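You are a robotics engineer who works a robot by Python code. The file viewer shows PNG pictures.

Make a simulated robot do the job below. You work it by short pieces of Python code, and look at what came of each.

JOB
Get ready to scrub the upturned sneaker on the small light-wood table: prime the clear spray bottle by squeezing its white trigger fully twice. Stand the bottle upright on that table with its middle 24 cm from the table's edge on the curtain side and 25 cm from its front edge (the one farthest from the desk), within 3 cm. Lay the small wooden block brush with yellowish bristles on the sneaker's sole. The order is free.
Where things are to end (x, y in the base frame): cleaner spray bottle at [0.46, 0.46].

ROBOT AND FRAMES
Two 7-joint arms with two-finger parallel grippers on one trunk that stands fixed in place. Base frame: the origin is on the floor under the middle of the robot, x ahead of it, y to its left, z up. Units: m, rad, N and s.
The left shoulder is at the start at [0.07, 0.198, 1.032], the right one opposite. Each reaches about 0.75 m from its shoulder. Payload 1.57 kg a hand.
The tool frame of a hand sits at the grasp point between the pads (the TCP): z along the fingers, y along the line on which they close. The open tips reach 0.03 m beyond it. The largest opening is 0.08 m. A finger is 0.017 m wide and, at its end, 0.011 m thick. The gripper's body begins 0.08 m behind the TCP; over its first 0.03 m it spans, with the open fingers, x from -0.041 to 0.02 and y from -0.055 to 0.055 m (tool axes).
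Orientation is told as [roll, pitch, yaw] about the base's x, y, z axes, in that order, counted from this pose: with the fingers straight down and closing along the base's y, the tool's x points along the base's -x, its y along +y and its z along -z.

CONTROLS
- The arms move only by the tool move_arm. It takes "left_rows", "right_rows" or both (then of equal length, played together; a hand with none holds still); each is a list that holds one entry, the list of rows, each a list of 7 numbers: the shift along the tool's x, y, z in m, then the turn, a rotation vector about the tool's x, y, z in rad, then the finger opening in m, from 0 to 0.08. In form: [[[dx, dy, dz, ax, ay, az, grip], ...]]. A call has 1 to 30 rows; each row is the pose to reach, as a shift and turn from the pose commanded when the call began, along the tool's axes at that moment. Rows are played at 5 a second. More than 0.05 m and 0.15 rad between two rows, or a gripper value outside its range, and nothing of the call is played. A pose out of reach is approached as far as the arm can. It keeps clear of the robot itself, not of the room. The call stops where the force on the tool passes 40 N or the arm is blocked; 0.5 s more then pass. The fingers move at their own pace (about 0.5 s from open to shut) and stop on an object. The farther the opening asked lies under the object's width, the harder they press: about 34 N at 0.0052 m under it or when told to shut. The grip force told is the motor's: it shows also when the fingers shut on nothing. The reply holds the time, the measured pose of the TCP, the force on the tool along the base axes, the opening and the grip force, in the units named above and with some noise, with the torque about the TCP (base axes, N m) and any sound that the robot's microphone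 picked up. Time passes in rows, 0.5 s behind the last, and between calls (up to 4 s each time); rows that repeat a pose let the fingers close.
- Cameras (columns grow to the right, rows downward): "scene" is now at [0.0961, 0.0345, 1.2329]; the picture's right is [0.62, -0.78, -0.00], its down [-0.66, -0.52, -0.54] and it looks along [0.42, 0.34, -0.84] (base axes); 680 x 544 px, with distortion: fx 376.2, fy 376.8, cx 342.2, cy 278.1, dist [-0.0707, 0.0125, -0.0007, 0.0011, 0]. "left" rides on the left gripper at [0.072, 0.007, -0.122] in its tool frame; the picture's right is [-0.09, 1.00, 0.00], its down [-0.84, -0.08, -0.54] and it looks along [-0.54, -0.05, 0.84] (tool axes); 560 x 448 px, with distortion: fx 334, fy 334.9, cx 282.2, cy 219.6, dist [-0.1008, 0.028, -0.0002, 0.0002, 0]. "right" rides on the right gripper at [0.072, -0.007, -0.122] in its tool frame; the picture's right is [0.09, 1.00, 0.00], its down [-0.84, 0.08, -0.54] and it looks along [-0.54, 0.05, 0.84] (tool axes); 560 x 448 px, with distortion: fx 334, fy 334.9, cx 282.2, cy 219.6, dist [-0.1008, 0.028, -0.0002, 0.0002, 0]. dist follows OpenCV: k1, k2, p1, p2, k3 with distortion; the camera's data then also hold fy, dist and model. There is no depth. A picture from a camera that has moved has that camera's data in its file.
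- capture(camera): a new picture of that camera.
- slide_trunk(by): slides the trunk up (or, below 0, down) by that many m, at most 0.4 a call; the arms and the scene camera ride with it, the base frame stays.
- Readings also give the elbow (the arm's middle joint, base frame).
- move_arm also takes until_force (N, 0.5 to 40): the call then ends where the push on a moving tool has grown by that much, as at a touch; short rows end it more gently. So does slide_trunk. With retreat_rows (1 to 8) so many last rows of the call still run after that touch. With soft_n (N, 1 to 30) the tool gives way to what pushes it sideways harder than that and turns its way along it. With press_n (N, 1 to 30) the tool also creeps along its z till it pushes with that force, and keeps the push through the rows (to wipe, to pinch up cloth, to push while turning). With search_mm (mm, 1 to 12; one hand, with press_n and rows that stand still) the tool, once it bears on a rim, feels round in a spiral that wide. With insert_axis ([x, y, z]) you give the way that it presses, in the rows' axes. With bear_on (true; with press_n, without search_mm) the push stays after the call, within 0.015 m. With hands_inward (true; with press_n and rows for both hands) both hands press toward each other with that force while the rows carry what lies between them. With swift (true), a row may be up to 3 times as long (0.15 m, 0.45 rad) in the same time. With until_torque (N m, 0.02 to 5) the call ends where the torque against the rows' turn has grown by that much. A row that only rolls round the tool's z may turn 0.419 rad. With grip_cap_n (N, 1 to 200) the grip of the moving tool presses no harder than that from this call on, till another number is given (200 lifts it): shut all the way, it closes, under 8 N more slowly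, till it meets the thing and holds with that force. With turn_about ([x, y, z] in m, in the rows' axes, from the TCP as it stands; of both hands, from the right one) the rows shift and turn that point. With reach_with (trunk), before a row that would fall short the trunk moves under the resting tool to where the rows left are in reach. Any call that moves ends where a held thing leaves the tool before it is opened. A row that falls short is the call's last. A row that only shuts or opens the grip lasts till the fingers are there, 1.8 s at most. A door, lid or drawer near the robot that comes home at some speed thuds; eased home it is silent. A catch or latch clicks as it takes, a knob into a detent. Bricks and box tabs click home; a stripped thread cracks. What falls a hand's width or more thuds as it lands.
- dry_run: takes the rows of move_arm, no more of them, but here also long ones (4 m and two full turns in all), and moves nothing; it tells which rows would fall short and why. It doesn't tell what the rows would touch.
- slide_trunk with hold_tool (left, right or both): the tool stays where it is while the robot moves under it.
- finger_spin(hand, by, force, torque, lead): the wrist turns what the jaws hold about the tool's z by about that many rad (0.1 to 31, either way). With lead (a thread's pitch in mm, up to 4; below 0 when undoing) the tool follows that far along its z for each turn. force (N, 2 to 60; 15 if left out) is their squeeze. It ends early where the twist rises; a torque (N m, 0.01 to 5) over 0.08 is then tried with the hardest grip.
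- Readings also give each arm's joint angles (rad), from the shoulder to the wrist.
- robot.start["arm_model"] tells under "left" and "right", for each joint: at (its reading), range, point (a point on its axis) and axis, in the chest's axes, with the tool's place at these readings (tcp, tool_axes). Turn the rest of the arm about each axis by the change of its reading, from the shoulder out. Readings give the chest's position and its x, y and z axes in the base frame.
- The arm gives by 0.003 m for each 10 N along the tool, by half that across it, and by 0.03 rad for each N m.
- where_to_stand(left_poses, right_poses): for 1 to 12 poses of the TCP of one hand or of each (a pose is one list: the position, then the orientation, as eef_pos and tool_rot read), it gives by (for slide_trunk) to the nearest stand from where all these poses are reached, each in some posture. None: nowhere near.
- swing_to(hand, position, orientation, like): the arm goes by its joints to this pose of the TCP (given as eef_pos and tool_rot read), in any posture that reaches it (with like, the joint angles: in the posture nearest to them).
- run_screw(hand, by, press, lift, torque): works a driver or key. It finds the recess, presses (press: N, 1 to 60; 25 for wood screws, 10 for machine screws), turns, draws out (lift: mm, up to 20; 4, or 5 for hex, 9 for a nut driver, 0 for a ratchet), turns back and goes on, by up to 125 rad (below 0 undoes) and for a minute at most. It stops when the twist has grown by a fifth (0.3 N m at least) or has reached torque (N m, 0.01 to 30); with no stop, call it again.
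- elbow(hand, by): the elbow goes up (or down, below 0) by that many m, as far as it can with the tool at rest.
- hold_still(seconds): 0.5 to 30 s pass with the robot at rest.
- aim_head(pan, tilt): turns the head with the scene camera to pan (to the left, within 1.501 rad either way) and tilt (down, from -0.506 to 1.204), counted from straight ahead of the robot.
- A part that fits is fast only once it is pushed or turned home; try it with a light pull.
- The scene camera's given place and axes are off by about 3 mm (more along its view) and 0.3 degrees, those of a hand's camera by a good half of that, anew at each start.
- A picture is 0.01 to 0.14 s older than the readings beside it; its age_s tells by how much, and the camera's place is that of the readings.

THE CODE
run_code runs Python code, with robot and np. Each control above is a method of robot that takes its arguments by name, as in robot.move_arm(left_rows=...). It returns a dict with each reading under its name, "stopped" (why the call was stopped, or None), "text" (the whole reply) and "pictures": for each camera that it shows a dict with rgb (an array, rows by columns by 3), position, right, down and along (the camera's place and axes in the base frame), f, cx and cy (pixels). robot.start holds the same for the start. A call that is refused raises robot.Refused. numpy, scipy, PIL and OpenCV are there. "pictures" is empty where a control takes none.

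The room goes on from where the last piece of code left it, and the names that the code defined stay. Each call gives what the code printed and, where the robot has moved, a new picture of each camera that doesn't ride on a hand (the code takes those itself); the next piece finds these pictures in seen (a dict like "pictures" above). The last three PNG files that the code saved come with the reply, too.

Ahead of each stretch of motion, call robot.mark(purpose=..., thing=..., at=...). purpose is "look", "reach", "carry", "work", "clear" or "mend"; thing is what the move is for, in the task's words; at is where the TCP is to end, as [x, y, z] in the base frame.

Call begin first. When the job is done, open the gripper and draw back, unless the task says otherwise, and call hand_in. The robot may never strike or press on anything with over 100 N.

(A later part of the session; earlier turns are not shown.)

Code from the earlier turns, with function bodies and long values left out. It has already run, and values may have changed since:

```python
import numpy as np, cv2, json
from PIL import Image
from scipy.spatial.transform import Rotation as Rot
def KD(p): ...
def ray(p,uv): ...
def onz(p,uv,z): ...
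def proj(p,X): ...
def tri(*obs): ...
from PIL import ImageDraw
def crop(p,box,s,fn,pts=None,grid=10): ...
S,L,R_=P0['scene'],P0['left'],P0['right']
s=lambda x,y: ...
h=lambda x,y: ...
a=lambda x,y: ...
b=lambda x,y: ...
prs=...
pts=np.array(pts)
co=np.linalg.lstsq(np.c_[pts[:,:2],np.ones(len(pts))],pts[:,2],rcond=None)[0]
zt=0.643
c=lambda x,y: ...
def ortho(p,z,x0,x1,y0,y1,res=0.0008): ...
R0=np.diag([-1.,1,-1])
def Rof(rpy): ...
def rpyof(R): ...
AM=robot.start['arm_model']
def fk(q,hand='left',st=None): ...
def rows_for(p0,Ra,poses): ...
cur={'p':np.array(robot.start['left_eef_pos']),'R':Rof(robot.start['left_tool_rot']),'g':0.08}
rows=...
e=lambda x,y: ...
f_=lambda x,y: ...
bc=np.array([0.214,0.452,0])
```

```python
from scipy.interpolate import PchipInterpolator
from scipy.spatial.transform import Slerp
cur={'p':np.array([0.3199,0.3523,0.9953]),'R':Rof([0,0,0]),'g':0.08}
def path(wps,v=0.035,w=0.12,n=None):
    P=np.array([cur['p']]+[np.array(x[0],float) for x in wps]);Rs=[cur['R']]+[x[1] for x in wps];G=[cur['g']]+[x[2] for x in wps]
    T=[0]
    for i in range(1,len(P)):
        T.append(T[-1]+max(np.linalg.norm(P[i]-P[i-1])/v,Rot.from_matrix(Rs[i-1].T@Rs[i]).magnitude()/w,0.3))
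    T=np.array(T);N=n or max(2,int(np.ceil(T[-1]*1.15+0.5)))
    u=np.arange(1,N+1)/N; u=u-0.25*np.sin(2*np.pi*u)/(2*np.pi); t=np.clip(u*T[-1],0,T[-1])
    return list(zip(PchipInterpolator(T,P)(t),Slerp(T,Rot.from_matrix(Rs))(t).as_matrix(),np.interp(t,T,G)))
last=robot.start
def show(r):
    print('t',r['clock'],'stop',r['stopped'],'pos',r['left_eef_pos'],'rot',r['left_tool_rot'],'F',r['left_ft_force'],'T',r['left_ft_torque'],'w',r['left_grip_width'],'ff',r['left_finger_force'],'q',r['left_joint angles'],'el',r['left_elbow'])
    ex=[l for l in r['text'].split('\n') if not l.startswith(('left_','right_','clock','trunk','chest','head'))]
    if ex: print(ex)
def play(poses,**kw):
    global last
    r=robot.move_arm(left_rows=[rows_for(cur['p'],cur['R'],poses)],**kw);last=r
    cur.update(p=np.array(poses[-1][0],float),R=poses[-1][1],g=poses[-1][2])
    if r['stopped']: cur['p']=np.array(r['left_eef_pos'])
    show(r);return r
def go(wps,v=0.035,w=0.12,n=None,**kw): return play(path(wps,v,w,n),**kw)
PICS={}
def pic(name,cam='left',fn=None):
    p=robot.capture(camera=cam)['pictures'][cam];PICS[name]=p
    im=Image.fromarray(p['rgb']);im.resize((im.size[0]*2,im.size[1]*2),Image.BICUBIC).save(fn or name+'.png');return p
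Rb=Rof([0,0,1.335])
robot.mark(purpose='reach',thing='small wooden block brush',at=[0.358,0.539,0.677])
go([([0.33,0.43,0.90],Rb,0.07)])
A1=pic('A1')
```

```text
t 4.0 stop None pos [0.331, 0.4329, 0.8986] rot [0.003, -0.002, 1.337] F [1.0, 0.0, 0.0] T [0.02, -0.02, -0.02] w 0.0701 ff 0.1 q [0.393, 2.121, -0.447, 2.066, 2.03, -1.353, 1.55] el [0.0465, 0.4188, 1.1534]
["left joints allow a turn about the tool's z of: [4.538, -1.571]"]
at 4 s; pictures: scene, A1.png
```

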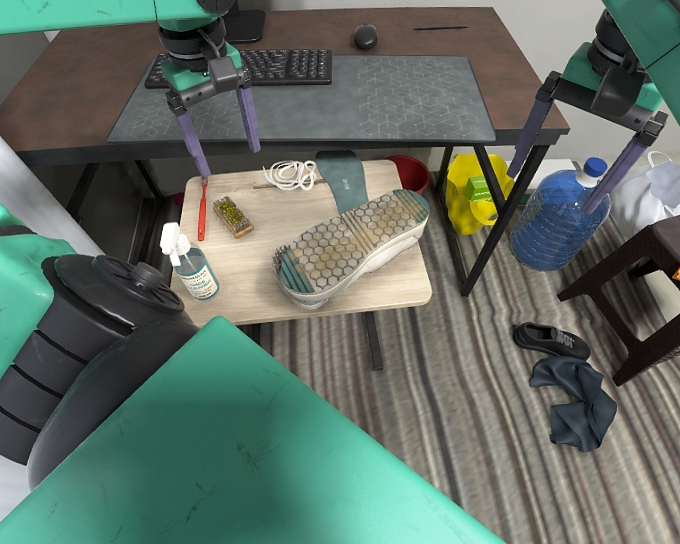

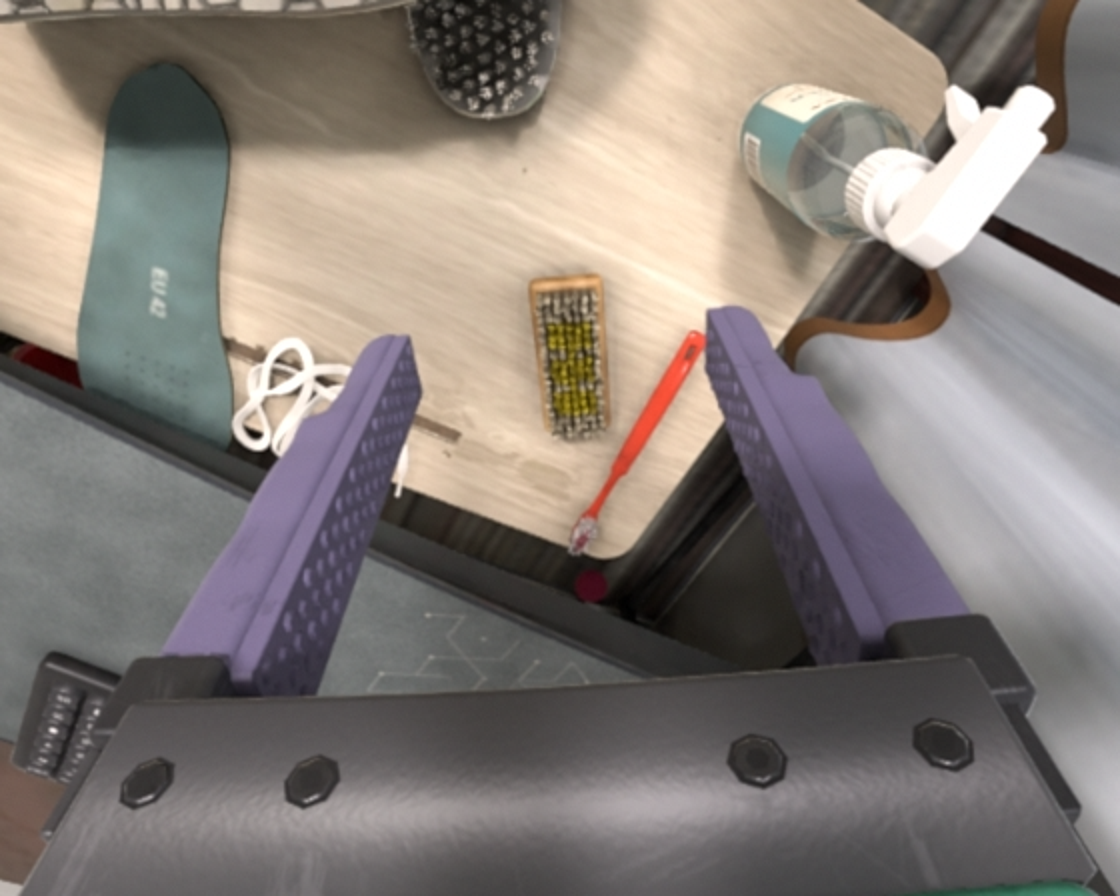

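```python
crop(A1,(360,30,540,145),7,'s.png')
for z in [0.65]:
    Q=np.array([onz(A1,h(*uv),z) for uv in [(529,279),(602,273),(610,430),(545,435)]]);print(Q,Q.mean(0))
print('spot',tri((A1,h(525,170)),(L,h(670,177))),tri((A1,h(525,170)),(S,s(581,583))))
print('slot',tri((A1,h(459,437)),(L,h(865,301))),tri((A1,h(459,437)),(S,s(511,303))))
print('eu',tri((A1,h(159,292)),(L,h(663,460))))
print('tb end',tri((A1,h(698,333)),(L,h(867,53))),tri((A1,h(698,333)),(S,s(274,540))))
# curtain edge
def bear(p,uv):
    o,d=ray(p,uv);return o[:2],d[:2]/np.linalg.norm(d[:2])
for u1,u2 in [((2,137),h(790,355)),((103,254),h(808,650))]:
    o1,d1=bear(S,u1);o2,d2=bear(A1,u2);t=np.linalg.solve(np.c_[d1,-d2],o2-o1);print('curtain',o1+d1*t[0])
for z in [0.05,0.3]: print([onz(A1,h(*uv),z) for uv in [(790,350),(940,310),(1045,150),(1045,20)]])
print('noz',tri((A1,h(1040,100)),(S,c(165,470))))
print('tip',tri((A1,h(957,92)),(S,c(270,605))))
print('rear',tri((A1,h(940,258)),(S,c(205,178))))
```

```text
[[0.3693 0.4796 0.65  ]
 [0.3286 0.4897 0.65  ]
 [0.3545 0.5924 0.65  ]
 [0.3961 0.5824 0.65  ]] [0.3621 0.536  0.65  ]
spot (array([0.3554, 0.4294, 0.6071]), [0.0003, 0.0003]) (array([0.3513, 0.4226, 0.6465]), [0.0004, 0.0004])
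slot (array([0.4705, 0.5948, 0.5958]), [0.0005, 0.0005]) (array([0.4481, 0.5632, 0.6548]), [0.0005, 0.0005])
eu (array([0.5525, 0.4095, 0.6874]), [0.0021, 0.0021])
tb end (array([0.2816, 0.5701, 0.5978]), [0.0012, 0.0012]) (array([0.2836, 0.5458, 0.6474]), [0.0012, 0.0012])
curtain [0.1453 0.8217]
curtain [0.188  1.5053]
[array([0.1089, 0.911 , 0.05  ]), array([-0.1344,  0.917 ,  0.05  ]), array([-0.2963,  0.7131,  0.05  ]), array([-0.2924,  0.5434,  0.05  ])]
[array([0.1605, 0.77  , 0.3   ]), array([-0.0202,  0.7744,  0.3   ]), array([-0.1403,  0.6231,  0.3   ]), array([-0.1375,  0.4971,  0.3   ])]
noz (array([0.1843, 0.4215, 0.8168]), [0.0006, 0.0006])
tip (array([0.1877, 0.4229, 0.7778]), [0.0008, 0.0008])
rear (array([0.2192, 0.4569, 0.8224]), [0.0018, 0.0018])
at 4 s; pictures: s.png
```

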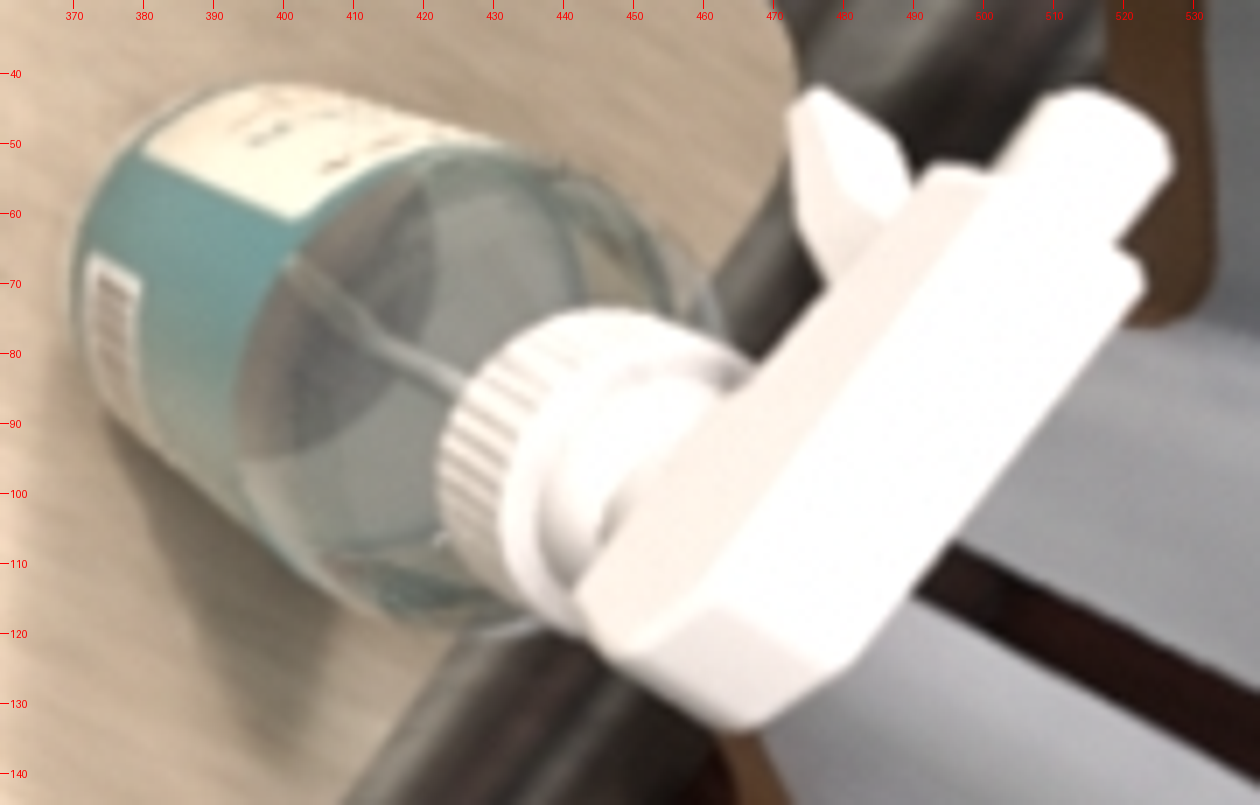

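```python
go([([0.354,0.515,0.80],Rb,0.066),([0.361,0.537,0.73],Rb,0.066)])
A2=pic('A2')
```

```text
t 6.3 stop None pos [0.3608, 0.539, 0.7297] rot [0.0, -0.003, 1.34] F [0.5, -0.7, 0.0] T [0.01, 0.0, 0.03] w 0.0669 ff 0.0 q [0.138, 1.524, -0.426, 1.51, 1.545, -1.286, 1.295] el [0.0977, 0.447, 1.0115]
["left joints allow a turn about the tool's z of: [4.189, -1.571]"]
at 6 s; pictures: scene, A2.png
```

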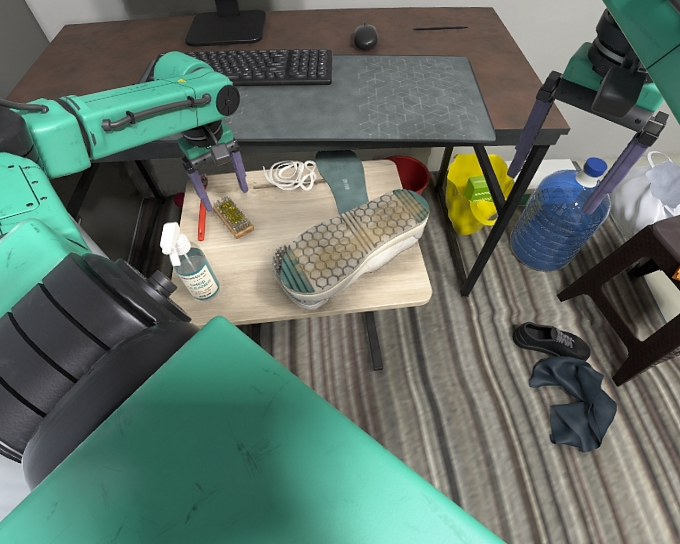

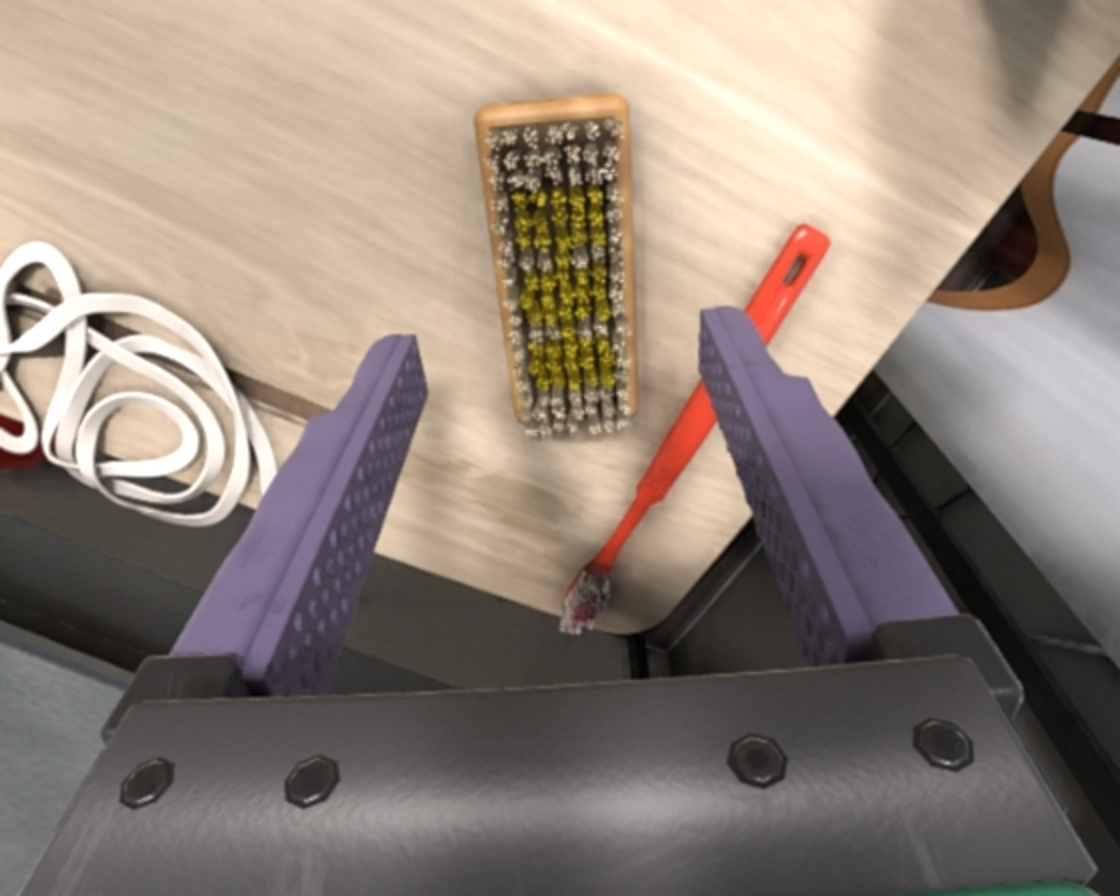

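```python
print(tri((A2,h(795,268)),(A1,h(692,354))),tri((A2,h(795,268)),(S,c(510,290))))
print(tri((A2,h(476,107)),(A1,h(529,279))),tri((A2,h(628,92)),(A1,h(602,273))))
print(tri((A2,h(632,634)),(A1,h(619,558))))
print(tri((A2,h(567,300)),(A1,h(573,372))))
for z in [0.648,0.652]:
    Q=np.array([onz(A2,h(*uv),z) for uv in [(473,105),(629,91),(638,420),(517,427)]]);print(Q,Q.mean(0))
for z in [0.640,0.645,0.65]:
    print(z,[round(float(X[1]-X[0]),4) for X in [onz(A2,h(1118,58),z),onz(A2,h(840,410),z),onz(A1,h(945,105),z),onz(A1,h(650,530),z),onz(L,h(1050,155),z),onz(S,s(210,290),z)]])
```

```text
(array([0.2909, 0.5592, 0.6436]), [0.0002, 0.0002]) (array([0.2923, 0.5565, 0.6499]), [0.0002, 0.0002])
(array([0.371 , 0.4835, 0.6376]), [0.0003, 0.0003]) (array([0.3284, 0.4932, 0.6406]), [0.0007, 0.0007])
(array([0.384 , 0.7088, 0.6429]), [0.0025, 0.0025])
(array([0.3631, 0.5427, 0.6539]), [0.0005, 0.0005])
[[0.3697 0.4821 0.648 ]
 [0.3278 0.4925 0.648 ]
 [0.3536 0.5952 0.648 ]
 [0.3952 0.5843 0.648 ]] [0.3616 0.5385 0.648 ]
[[0.3691 0.4819 0.652 ]
 [0.328  0.4921 0.652 ]
 [0.3533 0.5927 0.652 ]
 [0.3941 0.582  0.652 ]] [0.3611 0.5372 0.652 ]
0.64 [0.3375, 0.3379, 0.3338, 0.3398, 0.3446, 0.3369]
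0.645 [0.3326, 0.3329, 0.3301, 0.3361, 0.3421, 0.3335]
0.65 [0.3277, 0.328, 0.3265, 0.3323, 0.3397, 0.3302]
at 6 s; pictures: none, as the robot has not moved
```

```python
r=go([([0.3613,0.5372,0.6745],Rb,0.062)],v=0.02,until_force=5)
if not r['stopped']:
    play([(cur['p'],Rb,0.03)]*2,grip_cap_n=20)
A3=pic('A3')
```

```text
t 8.9 stop None pos [0.3624, 0.5392, 0.674] rot [0.0, -0.002, 1.337] F [0.2, 0.3, -0.2] T [0.01, 0.0, 0.02] w 0.0608 ff 0.0 q [0.182, 1.342, -0.475, 1.388, 1.398, -1.258, 1.257] el [0.1059, 0.4391, 0.9673]
["left joints allow a turn about the tool's z of: [4.189, -1.745]"]
t 10.2 stop None pos [0.3619, 0.5396, 0.6733] rot [-0.003, -0.007, 1.335] F [0.5, 0.6, 0.2] T [-0.02, 0.01, -0.03] w 0.042 ff 20.1 q [0.169, 1.353, -0.475, 1.398, 1.403, -1.246, 1.26] el [0.1068, 0.4391, 0.9734]
["left joints allow a turn about the tool's z of: [4.189, -1.745]"]
at 10 s; pictures: scene, A3.png
```

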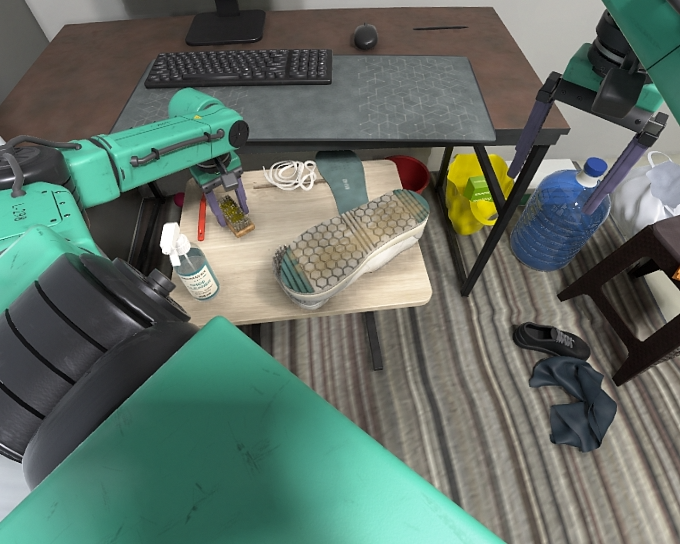

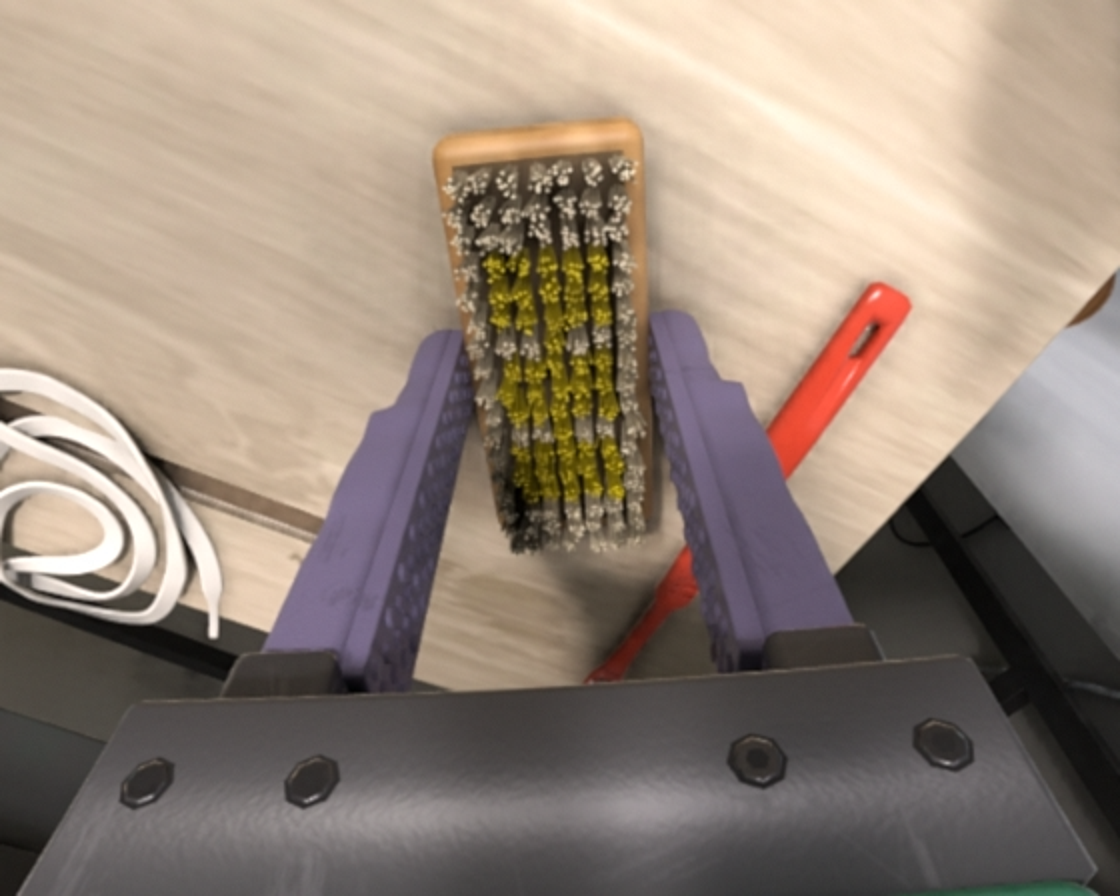

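```python
Rp=Rof([0,0,-0.15])
robot.mark(purpose='carry',thing='small wooden block brush',at=[0.39,0.277,0.775])
r=go([([0.361,0.525,0.74],Rof([0,0,1.28]),0.03),([0.368,0.44,0.82],Rof([0,0,0.8]),0.03),([0.385,0.31,0.825],Rof([0,0,0.05]),0.03),([0.39,0.277,0.797],Rp,0.03)],w=0.13)
A4=pic('A4')
```

```text
t 13.8 stop None pos [0.3909, 0.2797, 0.7939] rot [0.005, 0.0, -0.149] F [-0.4, 0.1, -0.7] T [-0.03, 0.0, 0.04] w 0.042 ff 20.1 q [-0.611, 2.018, 0.382, 2.211, 1.721, -1.143, 0.675] el [0.1572, 0.419, 1.1125]
["left joints allow a turn about the tool's z of: [3.665, -2.269]"]
at 14 s; pictures: scene, A4.png
```

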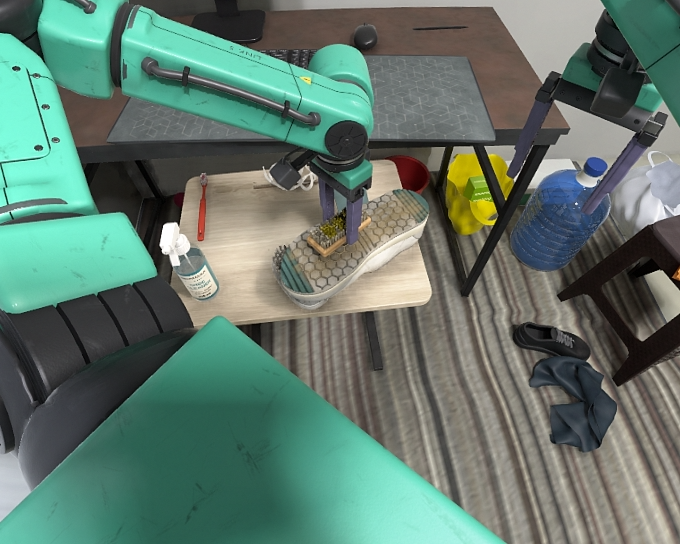

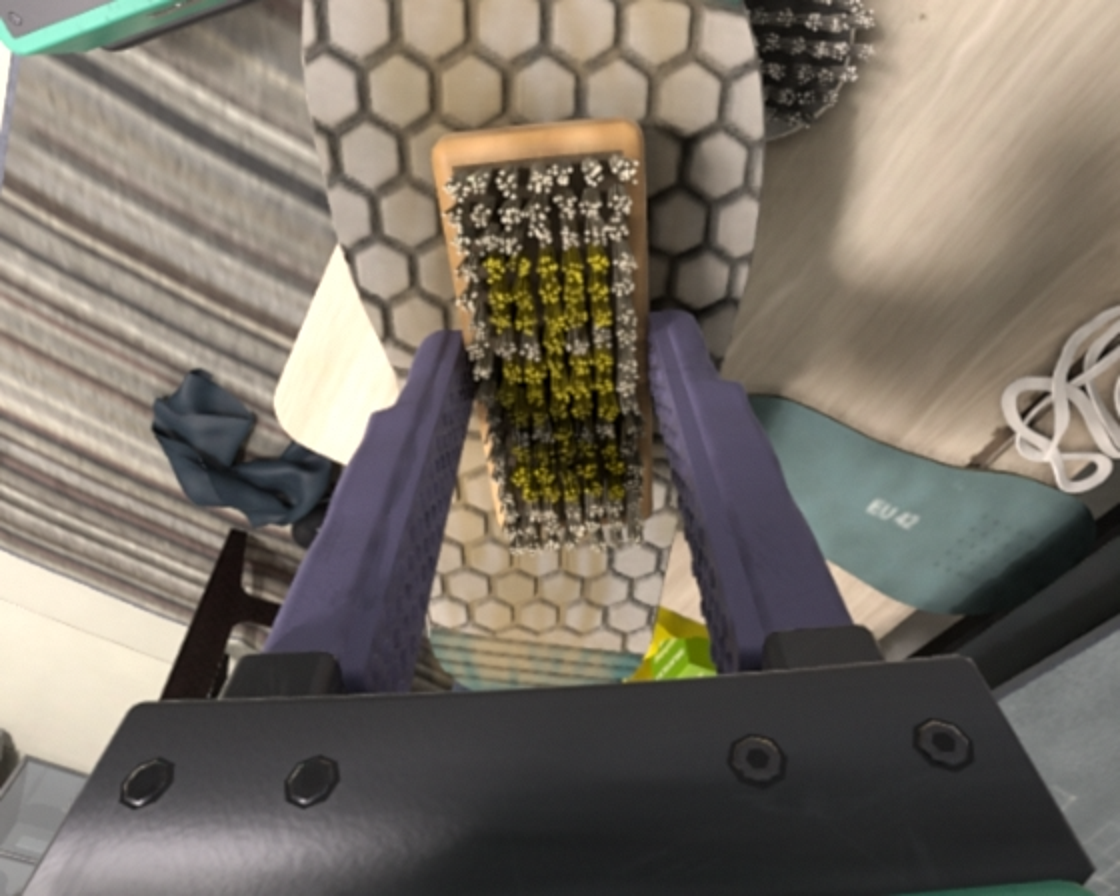

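```python
zs=[0.792,0.787,0.783,0.780]+list(np.arange(0.778,0.7655,-0.0015))
r=play([([0.39,0.276,z],Rp,0.03) for z in zs],until_force=2.0)
A5=pic('A5')
```

```text
t 15.6 stop stopped in row 7 (left hand): the force on the tool changed by as much as was asked; the commanded pose now lies on the row's line, as far along as the tool got pos [0.3919, 0.2782, 0.776] rot [0.005, 0.002, -0.147] F [0.7, -0.6, 0.1] T [0.01, 0.04, -0.01] w 0.042 ff 20.6 q [-0.672, 2.035, 0.374, 2.201, 1.681, -1.086, 0.693] el [0.165, 0.4196, 1.1104]
["left joints allow a turn about the tool's z of: [3.665, -2.269]", "stopped in row 7 (left hand): the force on the tool changed by as much as was asked; the commanded pose now lies on the row's line, as far along as the tool got"]
at 16 s; pictures: scene, A5.png
```

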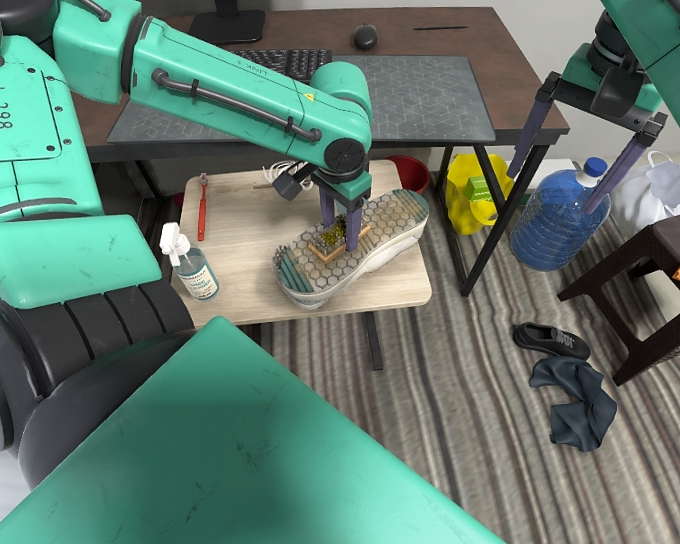

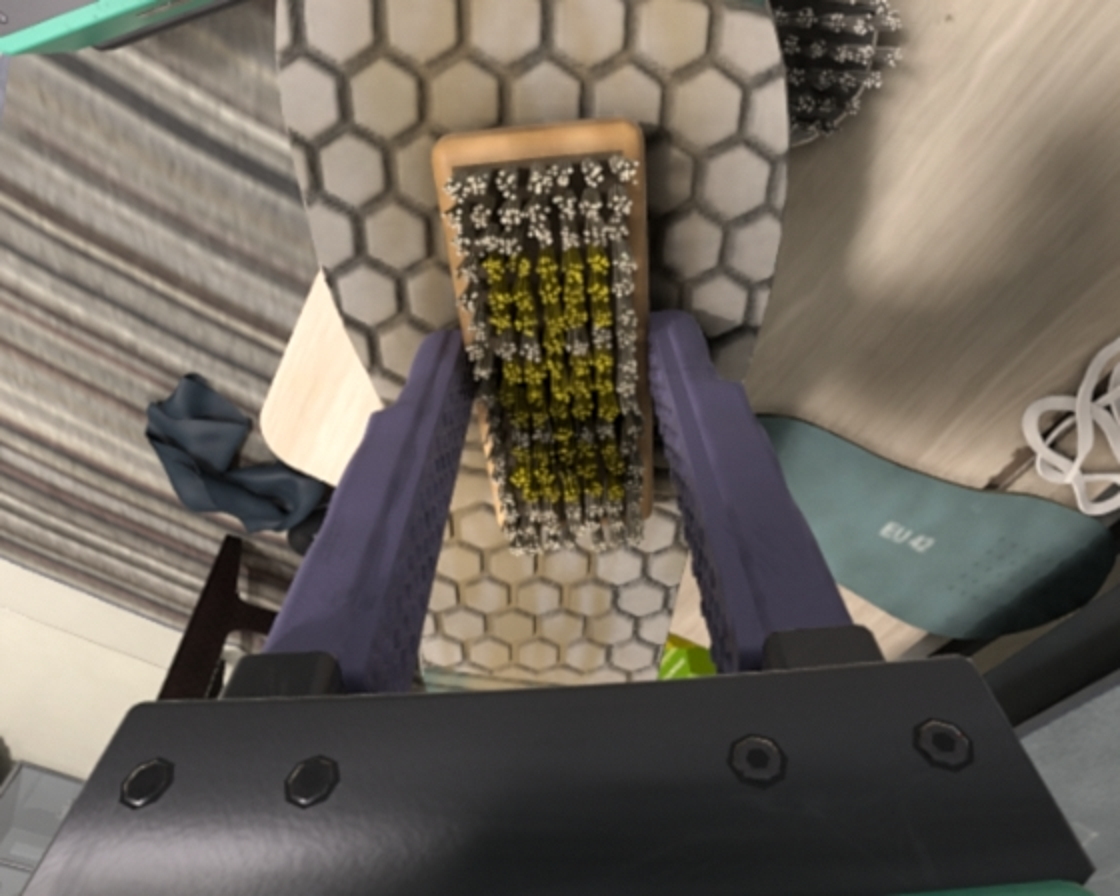

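```python
g_=lambda x,y:(360+x/7-.5,30+y/7-.5)
def axis_fit(obs):
    # obs: (pic, uv, side) tangent rays to a vertical cylinder
    A=[];B=[]
    for p,uv in obs:
        o,d=bear(p,uv);n=np.array([-d[1],d[0]]);sg=np.sign(n@(guess-o));A.append([*(sg*n),-1]);B.append(sg*n@o)
    x,res,_,_=np.linalg.lstsq(np.array(A),np.array(B),rcond=None);return x,np.array(A)@x-B
guess=np.array([0.214,0.451])
print('body',axis_fit([(S,c(345,800)),(S,c(620,640)),(A1,g_(430,122)),(A1,g_(200,502))]))
print('collar',axis_fit([(S,c(385,350)),(A1,g_(680,322)),(A1,g_(520,605))]))
print('tip1',tri((A1,g_(820,88)),(S,c(310,603))),'tip2',tri((A1,g_(900,148)),(S,c(232,610))))
print('rear top',tri((A1,g_(712,600)),(S,c(255,195))),tri((A1,g_(850,665)),(S,c(140,198))))
a1=onz(A1,g_(850,665),0.824);a2=onz(A1,g_(1143,290),0.824);print(a1,a2,np.degrees(np.arctan2(*(a2-a1)[1::-1])))
cur['p']=np.array([0.39,0.276,0.7765])
Rg=Rof([0,0,0.785])
wps=[([0.39,0.276,0.83],Rp,.066),([0.33,0.36,0.885],Rof([0,0,.3]),.066),([0.24,0.44,0.885],Rof([0,0,.7]),.066),([0.214,0.45,0.86],Rg,.066),([0.214,0.45,0.79],Rg,.066),([0.23,0.46,0.83],Rg,.066),([0.35,0.48,0.84],Rof([0,0,1.3]),.066),([0.46,0.456,0.79],Rof([0,0,1.8]),.066),([0.45,0.456,0.87],Rof([0,0,1.7]),.066),([0.37,0.43,0.83],Rof([0,-1.05,.23]),.08),([0.46,0.445,0.78],Rof([0,-1.05,.23]),.08)]
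print(robot.dry_run(left_rows=[rows_for(cur['p'],cur['R'],wps)])['text'])
```

```text
body (array([0.2139, 0.451 , 0.027 ]), array([-0.0002, -0.0004,  0.0003,  0.0003]))
collar (array([0.2136, 0.4499, 0.0152]), array([-0., -0.,  0.]))
tip1 (array([0.1906, 0.4188, 0.7793]), [0.0008, 0.0008]) tip2 (array([0.1826, 0.4269, 0.7791]), [0.0004, 0.0004])
rear top (array([0.2225, 0.4484, 0.821 ]), [0.0008, 0.0008]) (array([0.2111, 0.4578, 0.8237]), [0.0002, 0.0002])
[0.2114 0.4575 0.824 ] [0.1861 0.4324 0.824 ] -135.2175569405996
every row is in reach
at 16 s; pictures: scene
```

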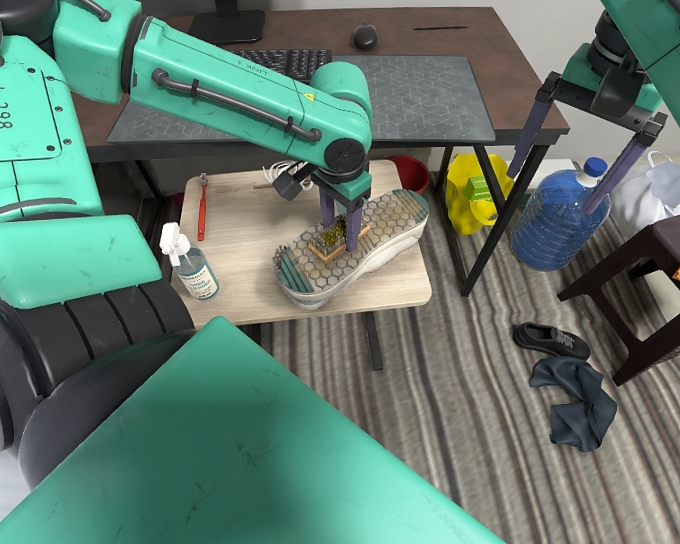

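```python
robot.mark(purpose='clear',thing='small wooden block brush',at=[0.39,0.276,0.83])
play([(cur['p'],Rp,0.06),([0.39,0.276,0.785],Rp,0.06),([0.39,0.276,0.805],Rp,0.06),([0.388,0.279,0.83],Rp,0.06)])
robot.mark(purpose='reach',thing='clear spray bottle',at=[0.214,0.45,0.79])
go([([0.33,0.355,0.875],Rof([0,0,.25]),.06),([0.245,0.43,0.885],Rof([0,0,.68]),.06),([0.213,0.448,0.875],Rg,.06)])
B1=pic('B1')
```

```text
t 17.1 stop None pos [0.39, 0.2812, 0.8306] rot [0.003, 0.0, -0.147] F [0.6, 0.5, -0.3] T [-0.04, 0.01, 0.01] w 0.0602 ff 0.0 q [-0.49, 1.984, 0.393, 2.22, 1.796, -1.251, 0.644] el [0.1472, 0.4236, 1.1143]
["left joints allow a turn about the tool's z of: [3.665, -2.443]"]
t 19.6 stop None pos [0.2149, 0.4502, 0.8758] rot [0.002, -0.005, 0.785] F [0.2, 0.3, -0.6] T [0.03, -0.01, -0.01] w 0.0602 ff 0.1 q [-1.075, 0.881, 1.454, 2.391, 1.557, -1.988, 0.932] el [-0.0522, 0.4103, 0.9631]
["left joints allow a turn about the tool's z of: [3.84, -1.92]"]
at 20 s; pictures: scene, B1.png
```

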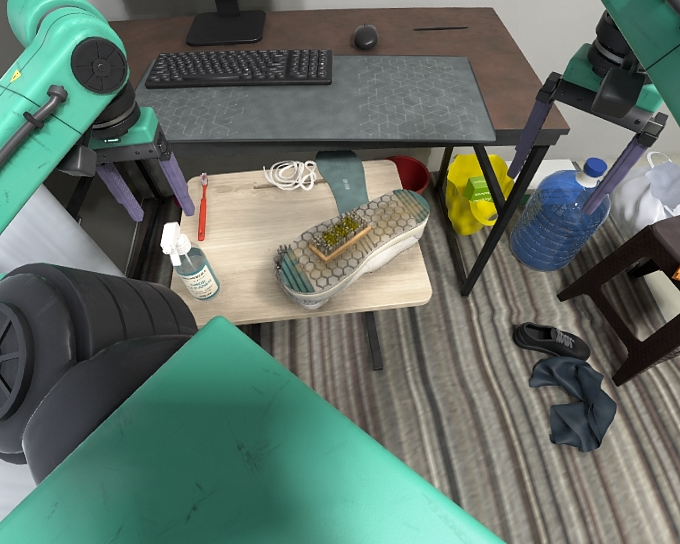

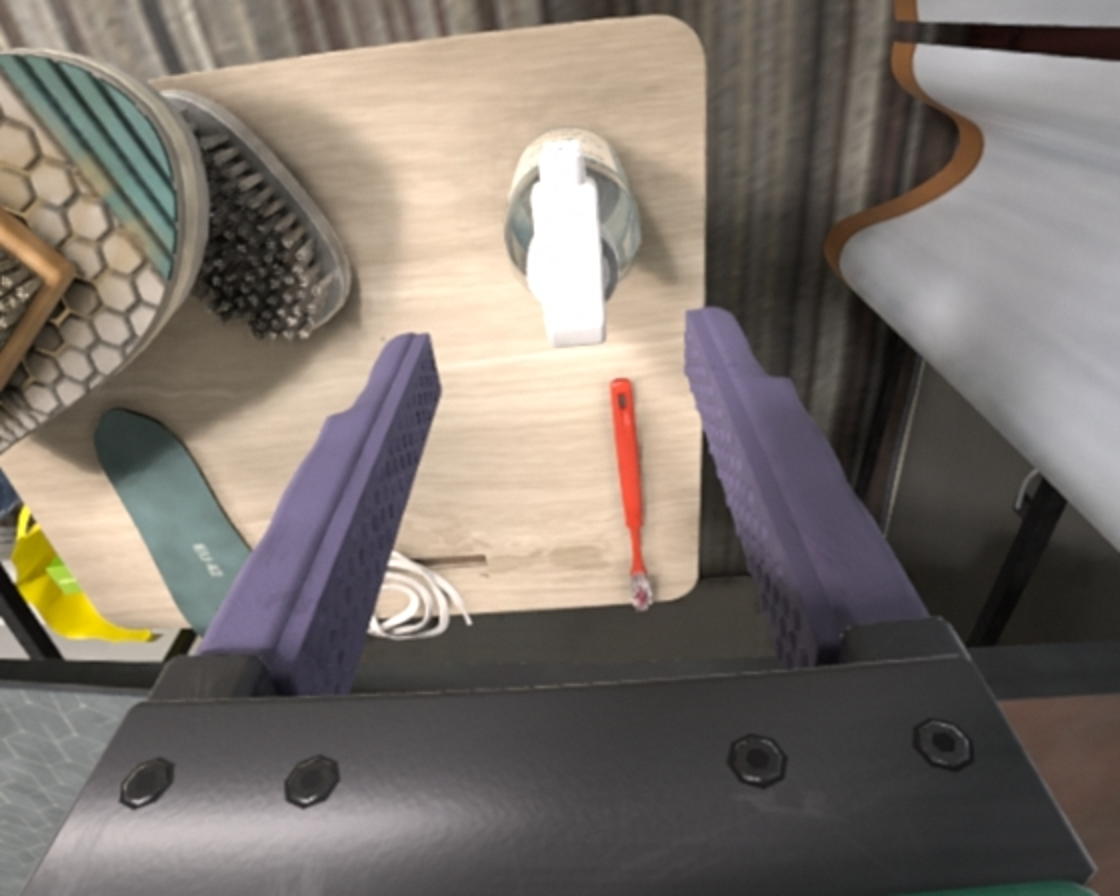

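```python
print('body',axis_fit([(S,c(345,800)),(S,c(620,640)),(A1,g_(430,122)),(A1,g_(200,502)),(B1,h(508,205)),(B1,h(634,195))]))
print('body',axis_fit([(A1,g_(430,122)),(A1,g_(200,502)),(B1,h(508,205)),(B1,h(634,195))]))
print('noz top',tri((B1,h(562,150)),(A1,g_(1150,118))),'rear',tri((B1,h(553,346)),(A1,g_(630,655))),tri((B1,h(604,342)),(A1,g_(750,730))))
print('hem',tri((B1,h(975,150)),(A1,h(940,310))),tri((B1,h(893,45)),(A1,h(1040,152))))
o1,d1=bear(S,(2,137));o2,d2=bear(B1,h(1000,435));t=np.linalg.solve(np.c_[d1,-d2],o2-o1);print('curtain',o1+d1*t[0])
o1,d1=bear(A2,h(1000,525));t=np.linalg.solve(np.c_[d1,-d2],o2-o1);print('curtain',o1+d1*t[0])
def circ(cx,r,z,n=60): 
    t=np.linspace(0,2*np.pi,n,endpoint=False);return np.c_[cx[0]+r*np.cos(t),cx[1]+r*np.sin(t),np.full(n,z)]
bc=np.array([0.2137,0.4502])
X=np.vstack([circ(bc,.0152,.758),circ(bc,.0152,.778),circ(bc,.027,.645),circ(bc,.011,.795)])
crop(A1,(360,30,540,145),7,'s.png',pts=proj(A1,X));crop(S,(150,205,240,315),10,'s2.png',pts=proj(S,X));crop(B1,(240,55,330,185),7,'l.png',pts=proj(B1,X))
for uv in [(200,72),(600,19),(705,80),(700,540)]:
    X=onz(B1,h(*uv),0.642);print(X,X[0]+X[1],X[1]-X[0])
```

```text
body (array([0.2137, 0.4513, 0.027 ]), array([-0.0004, -0.0001,  0.0005,  0.0002, -0.0003,  0.0001]))
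body (array([0.2136, 0.4514, 0.0272]), array([ 0.0004,  0.0002, -0.0003, -0.0002]))
noz top (array([0.1822, 0.4204, 0.8182]), [0.0002, 0.0002]) rear (array([0.2269, 0.4541, 0.8148]), [0.0005, 0.0005]) (array([0.2163, 0.4649, 0.8147]), [0.0005, 0.0005])
hem (array([-0.0314,  0.7943,  0.2774]), [0.0061, 0.0061]) (array([0.0601, 0.5213, 0.6203]), [0.0125, 0.0125])
curtain [0.1487 0.8758]
curtain [0.1496 0.8358]
[0.2862 0.2781 0.642 ] 0.5642691845866773 -0.008095411018891219
[0.1486 0.4146 0.642 ] 0.5632927259919907 0.26599688764176227
[0.1356 0.4701 0.642 ] 0.6057188513982752 0.3345291722299734
[0.3402 0.6768 0.642 ] 1.017004232810948 0.33663346005229644
at 20 s; pictures: s.png, s2.png, l.png
```

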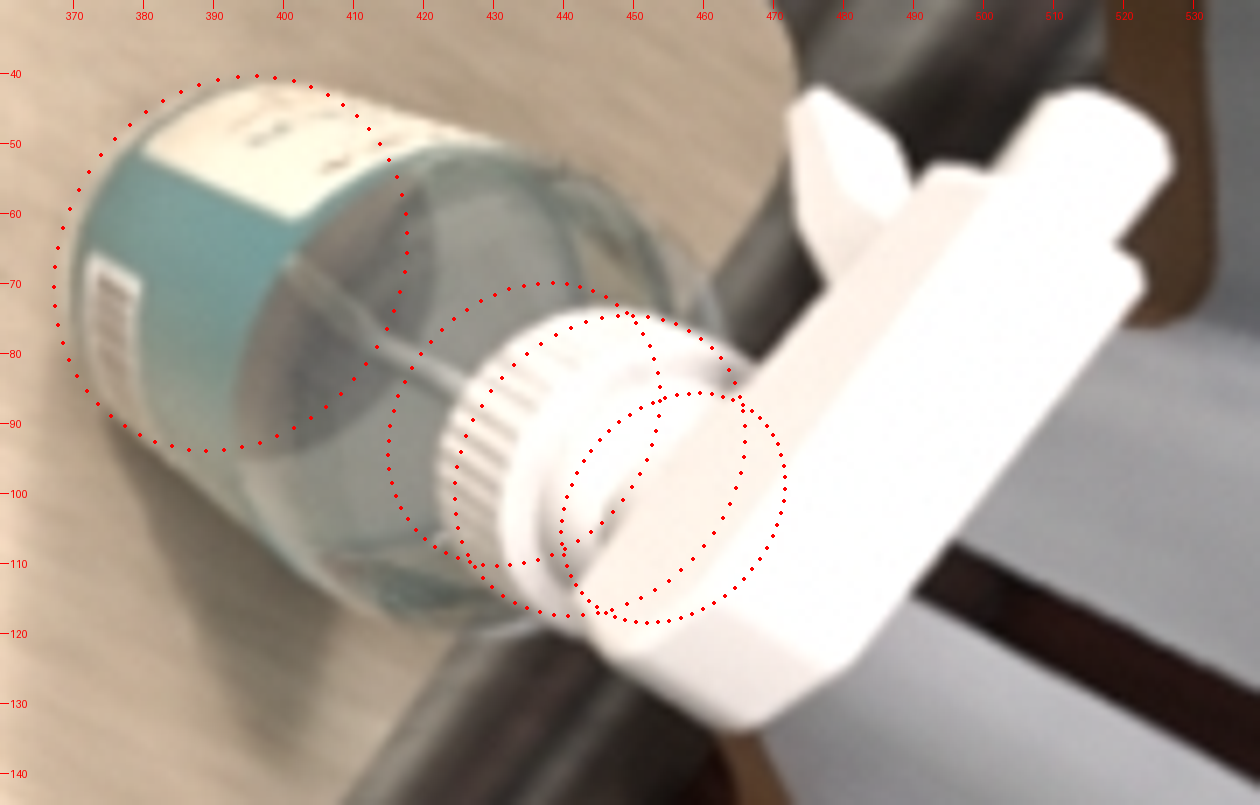

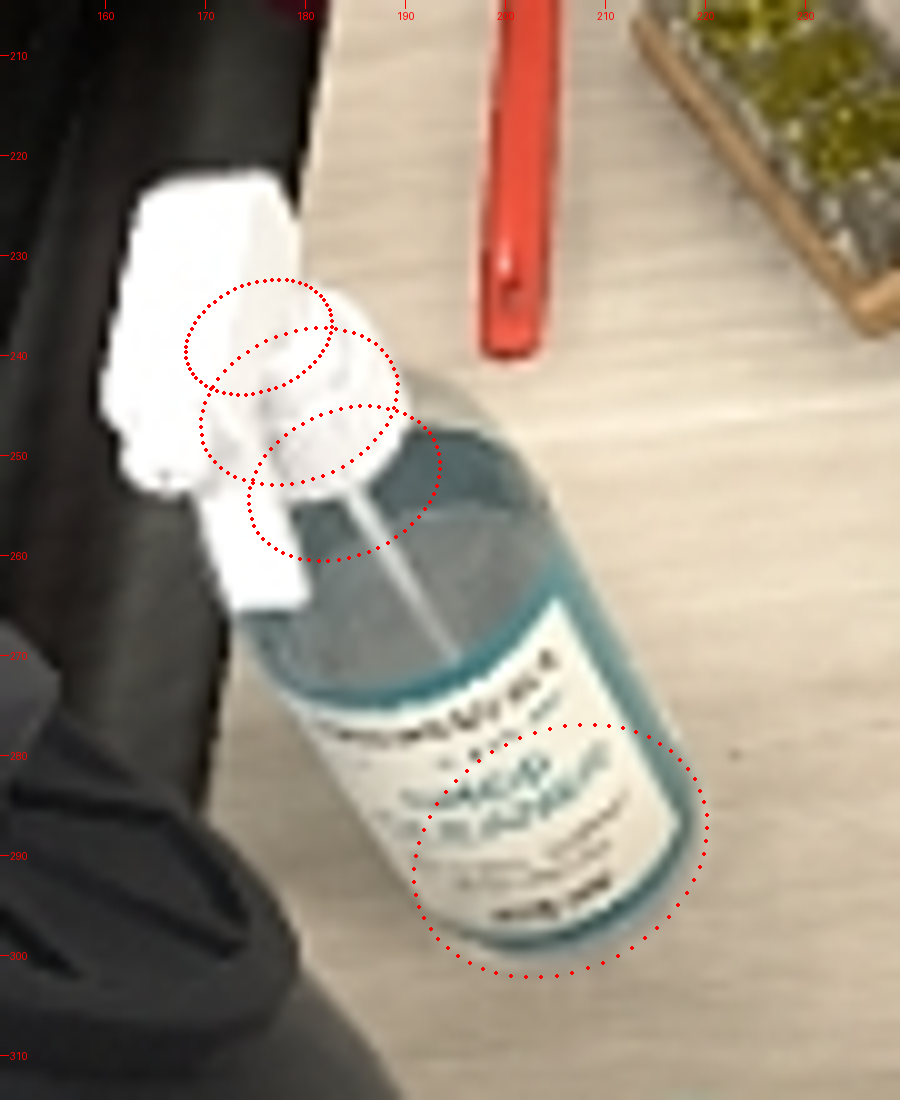

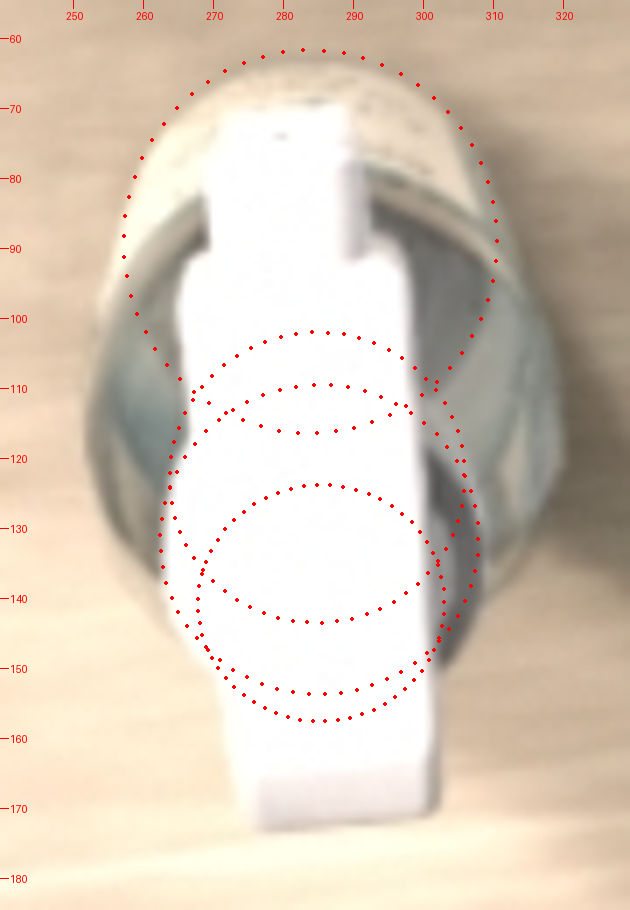

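```python
cur['p']=cur['p']+np.array([0.0013,0.0022,0.0])  # bookkeeping offset to the readings
r=go([([0.2137,0.4508,0.8035],Rg,0.052)],v=0.022)
B2=pic('B2')
```

```text
t 21.0 stop None pos [0.2131, 0.4499, 0.8039] rot [0.004, -0.002, 0.787] F [0.5, 0.0, 0.1] T [-0.01, -0.02, -0.01] w 0.0529 ff 0.0 q [-1.012, 0.77, 1.147, 2.395, 1.292, -1.852, 0.857] el [-0.0598, 0.3893, 0.9352]
["left joints allow a turn about the tool's z of: [3.84, -2.094]"]
at 21 s; pictures: scene, B2.png
```

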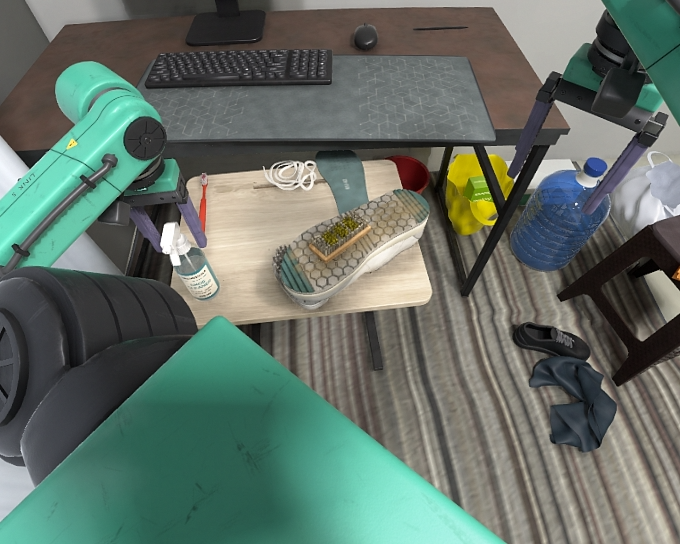

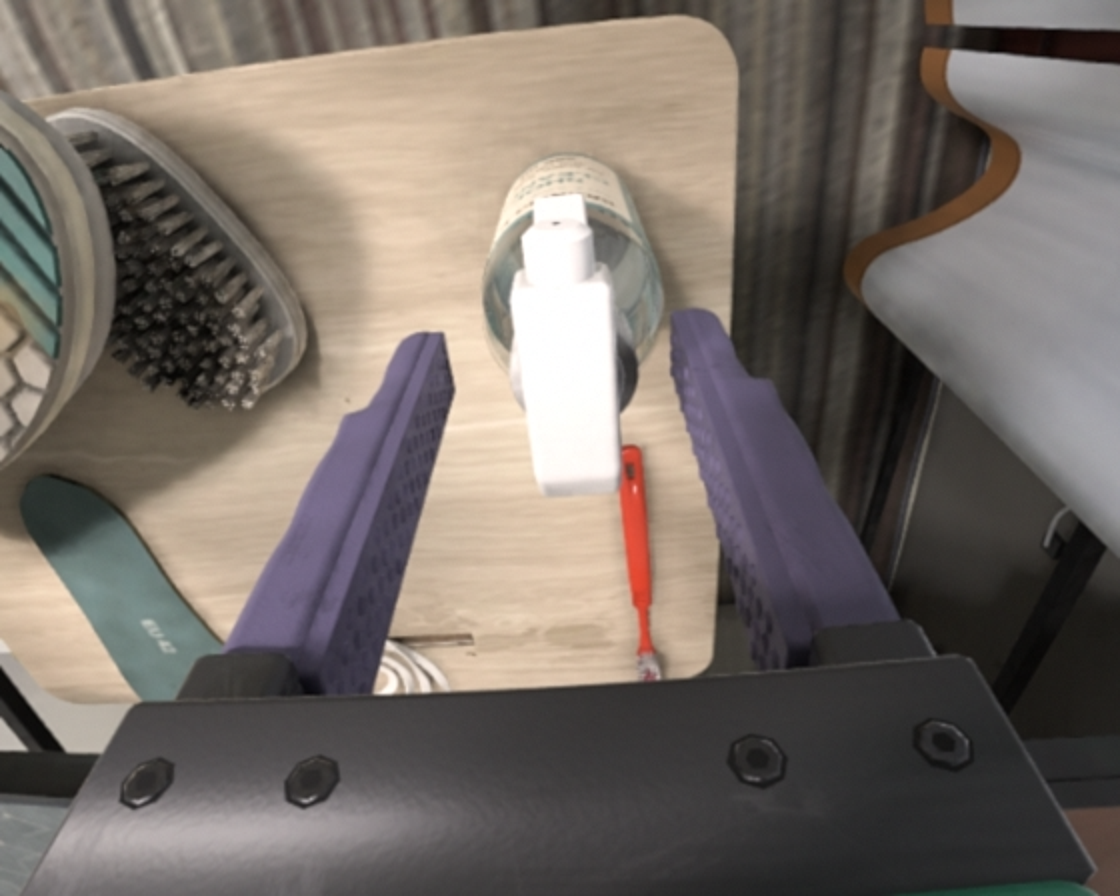

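```python
p=cur['p']+Rg[:,1]*0.0023-Rg[:,0]*0.0008
play([(p,Rg,0.044),(p,Rg,0.036),(p,Rg,0.02),(p,Rg,0.02)],grip_cap_n=28)
B3=pic('B3')
```

```text
t 22.4 stop None pos [0.2136, 0.4529, 0.8039] rot [0.006, -0.004, 0.787] F [0.7, 0.4, 0.0] T [0.02, -0.06, 0.02] w 0.0286 ff 27.1 q [-1.012, 0.77, 1.148, 2.386, 1.29, -1.852, 0.848] el [-0.0625, 0.3929, 0.9355]
["left joints allow a turn about the tool's z of: [3.84, -2.094]"]
at 22 s; pictures: scene, B3.png
```

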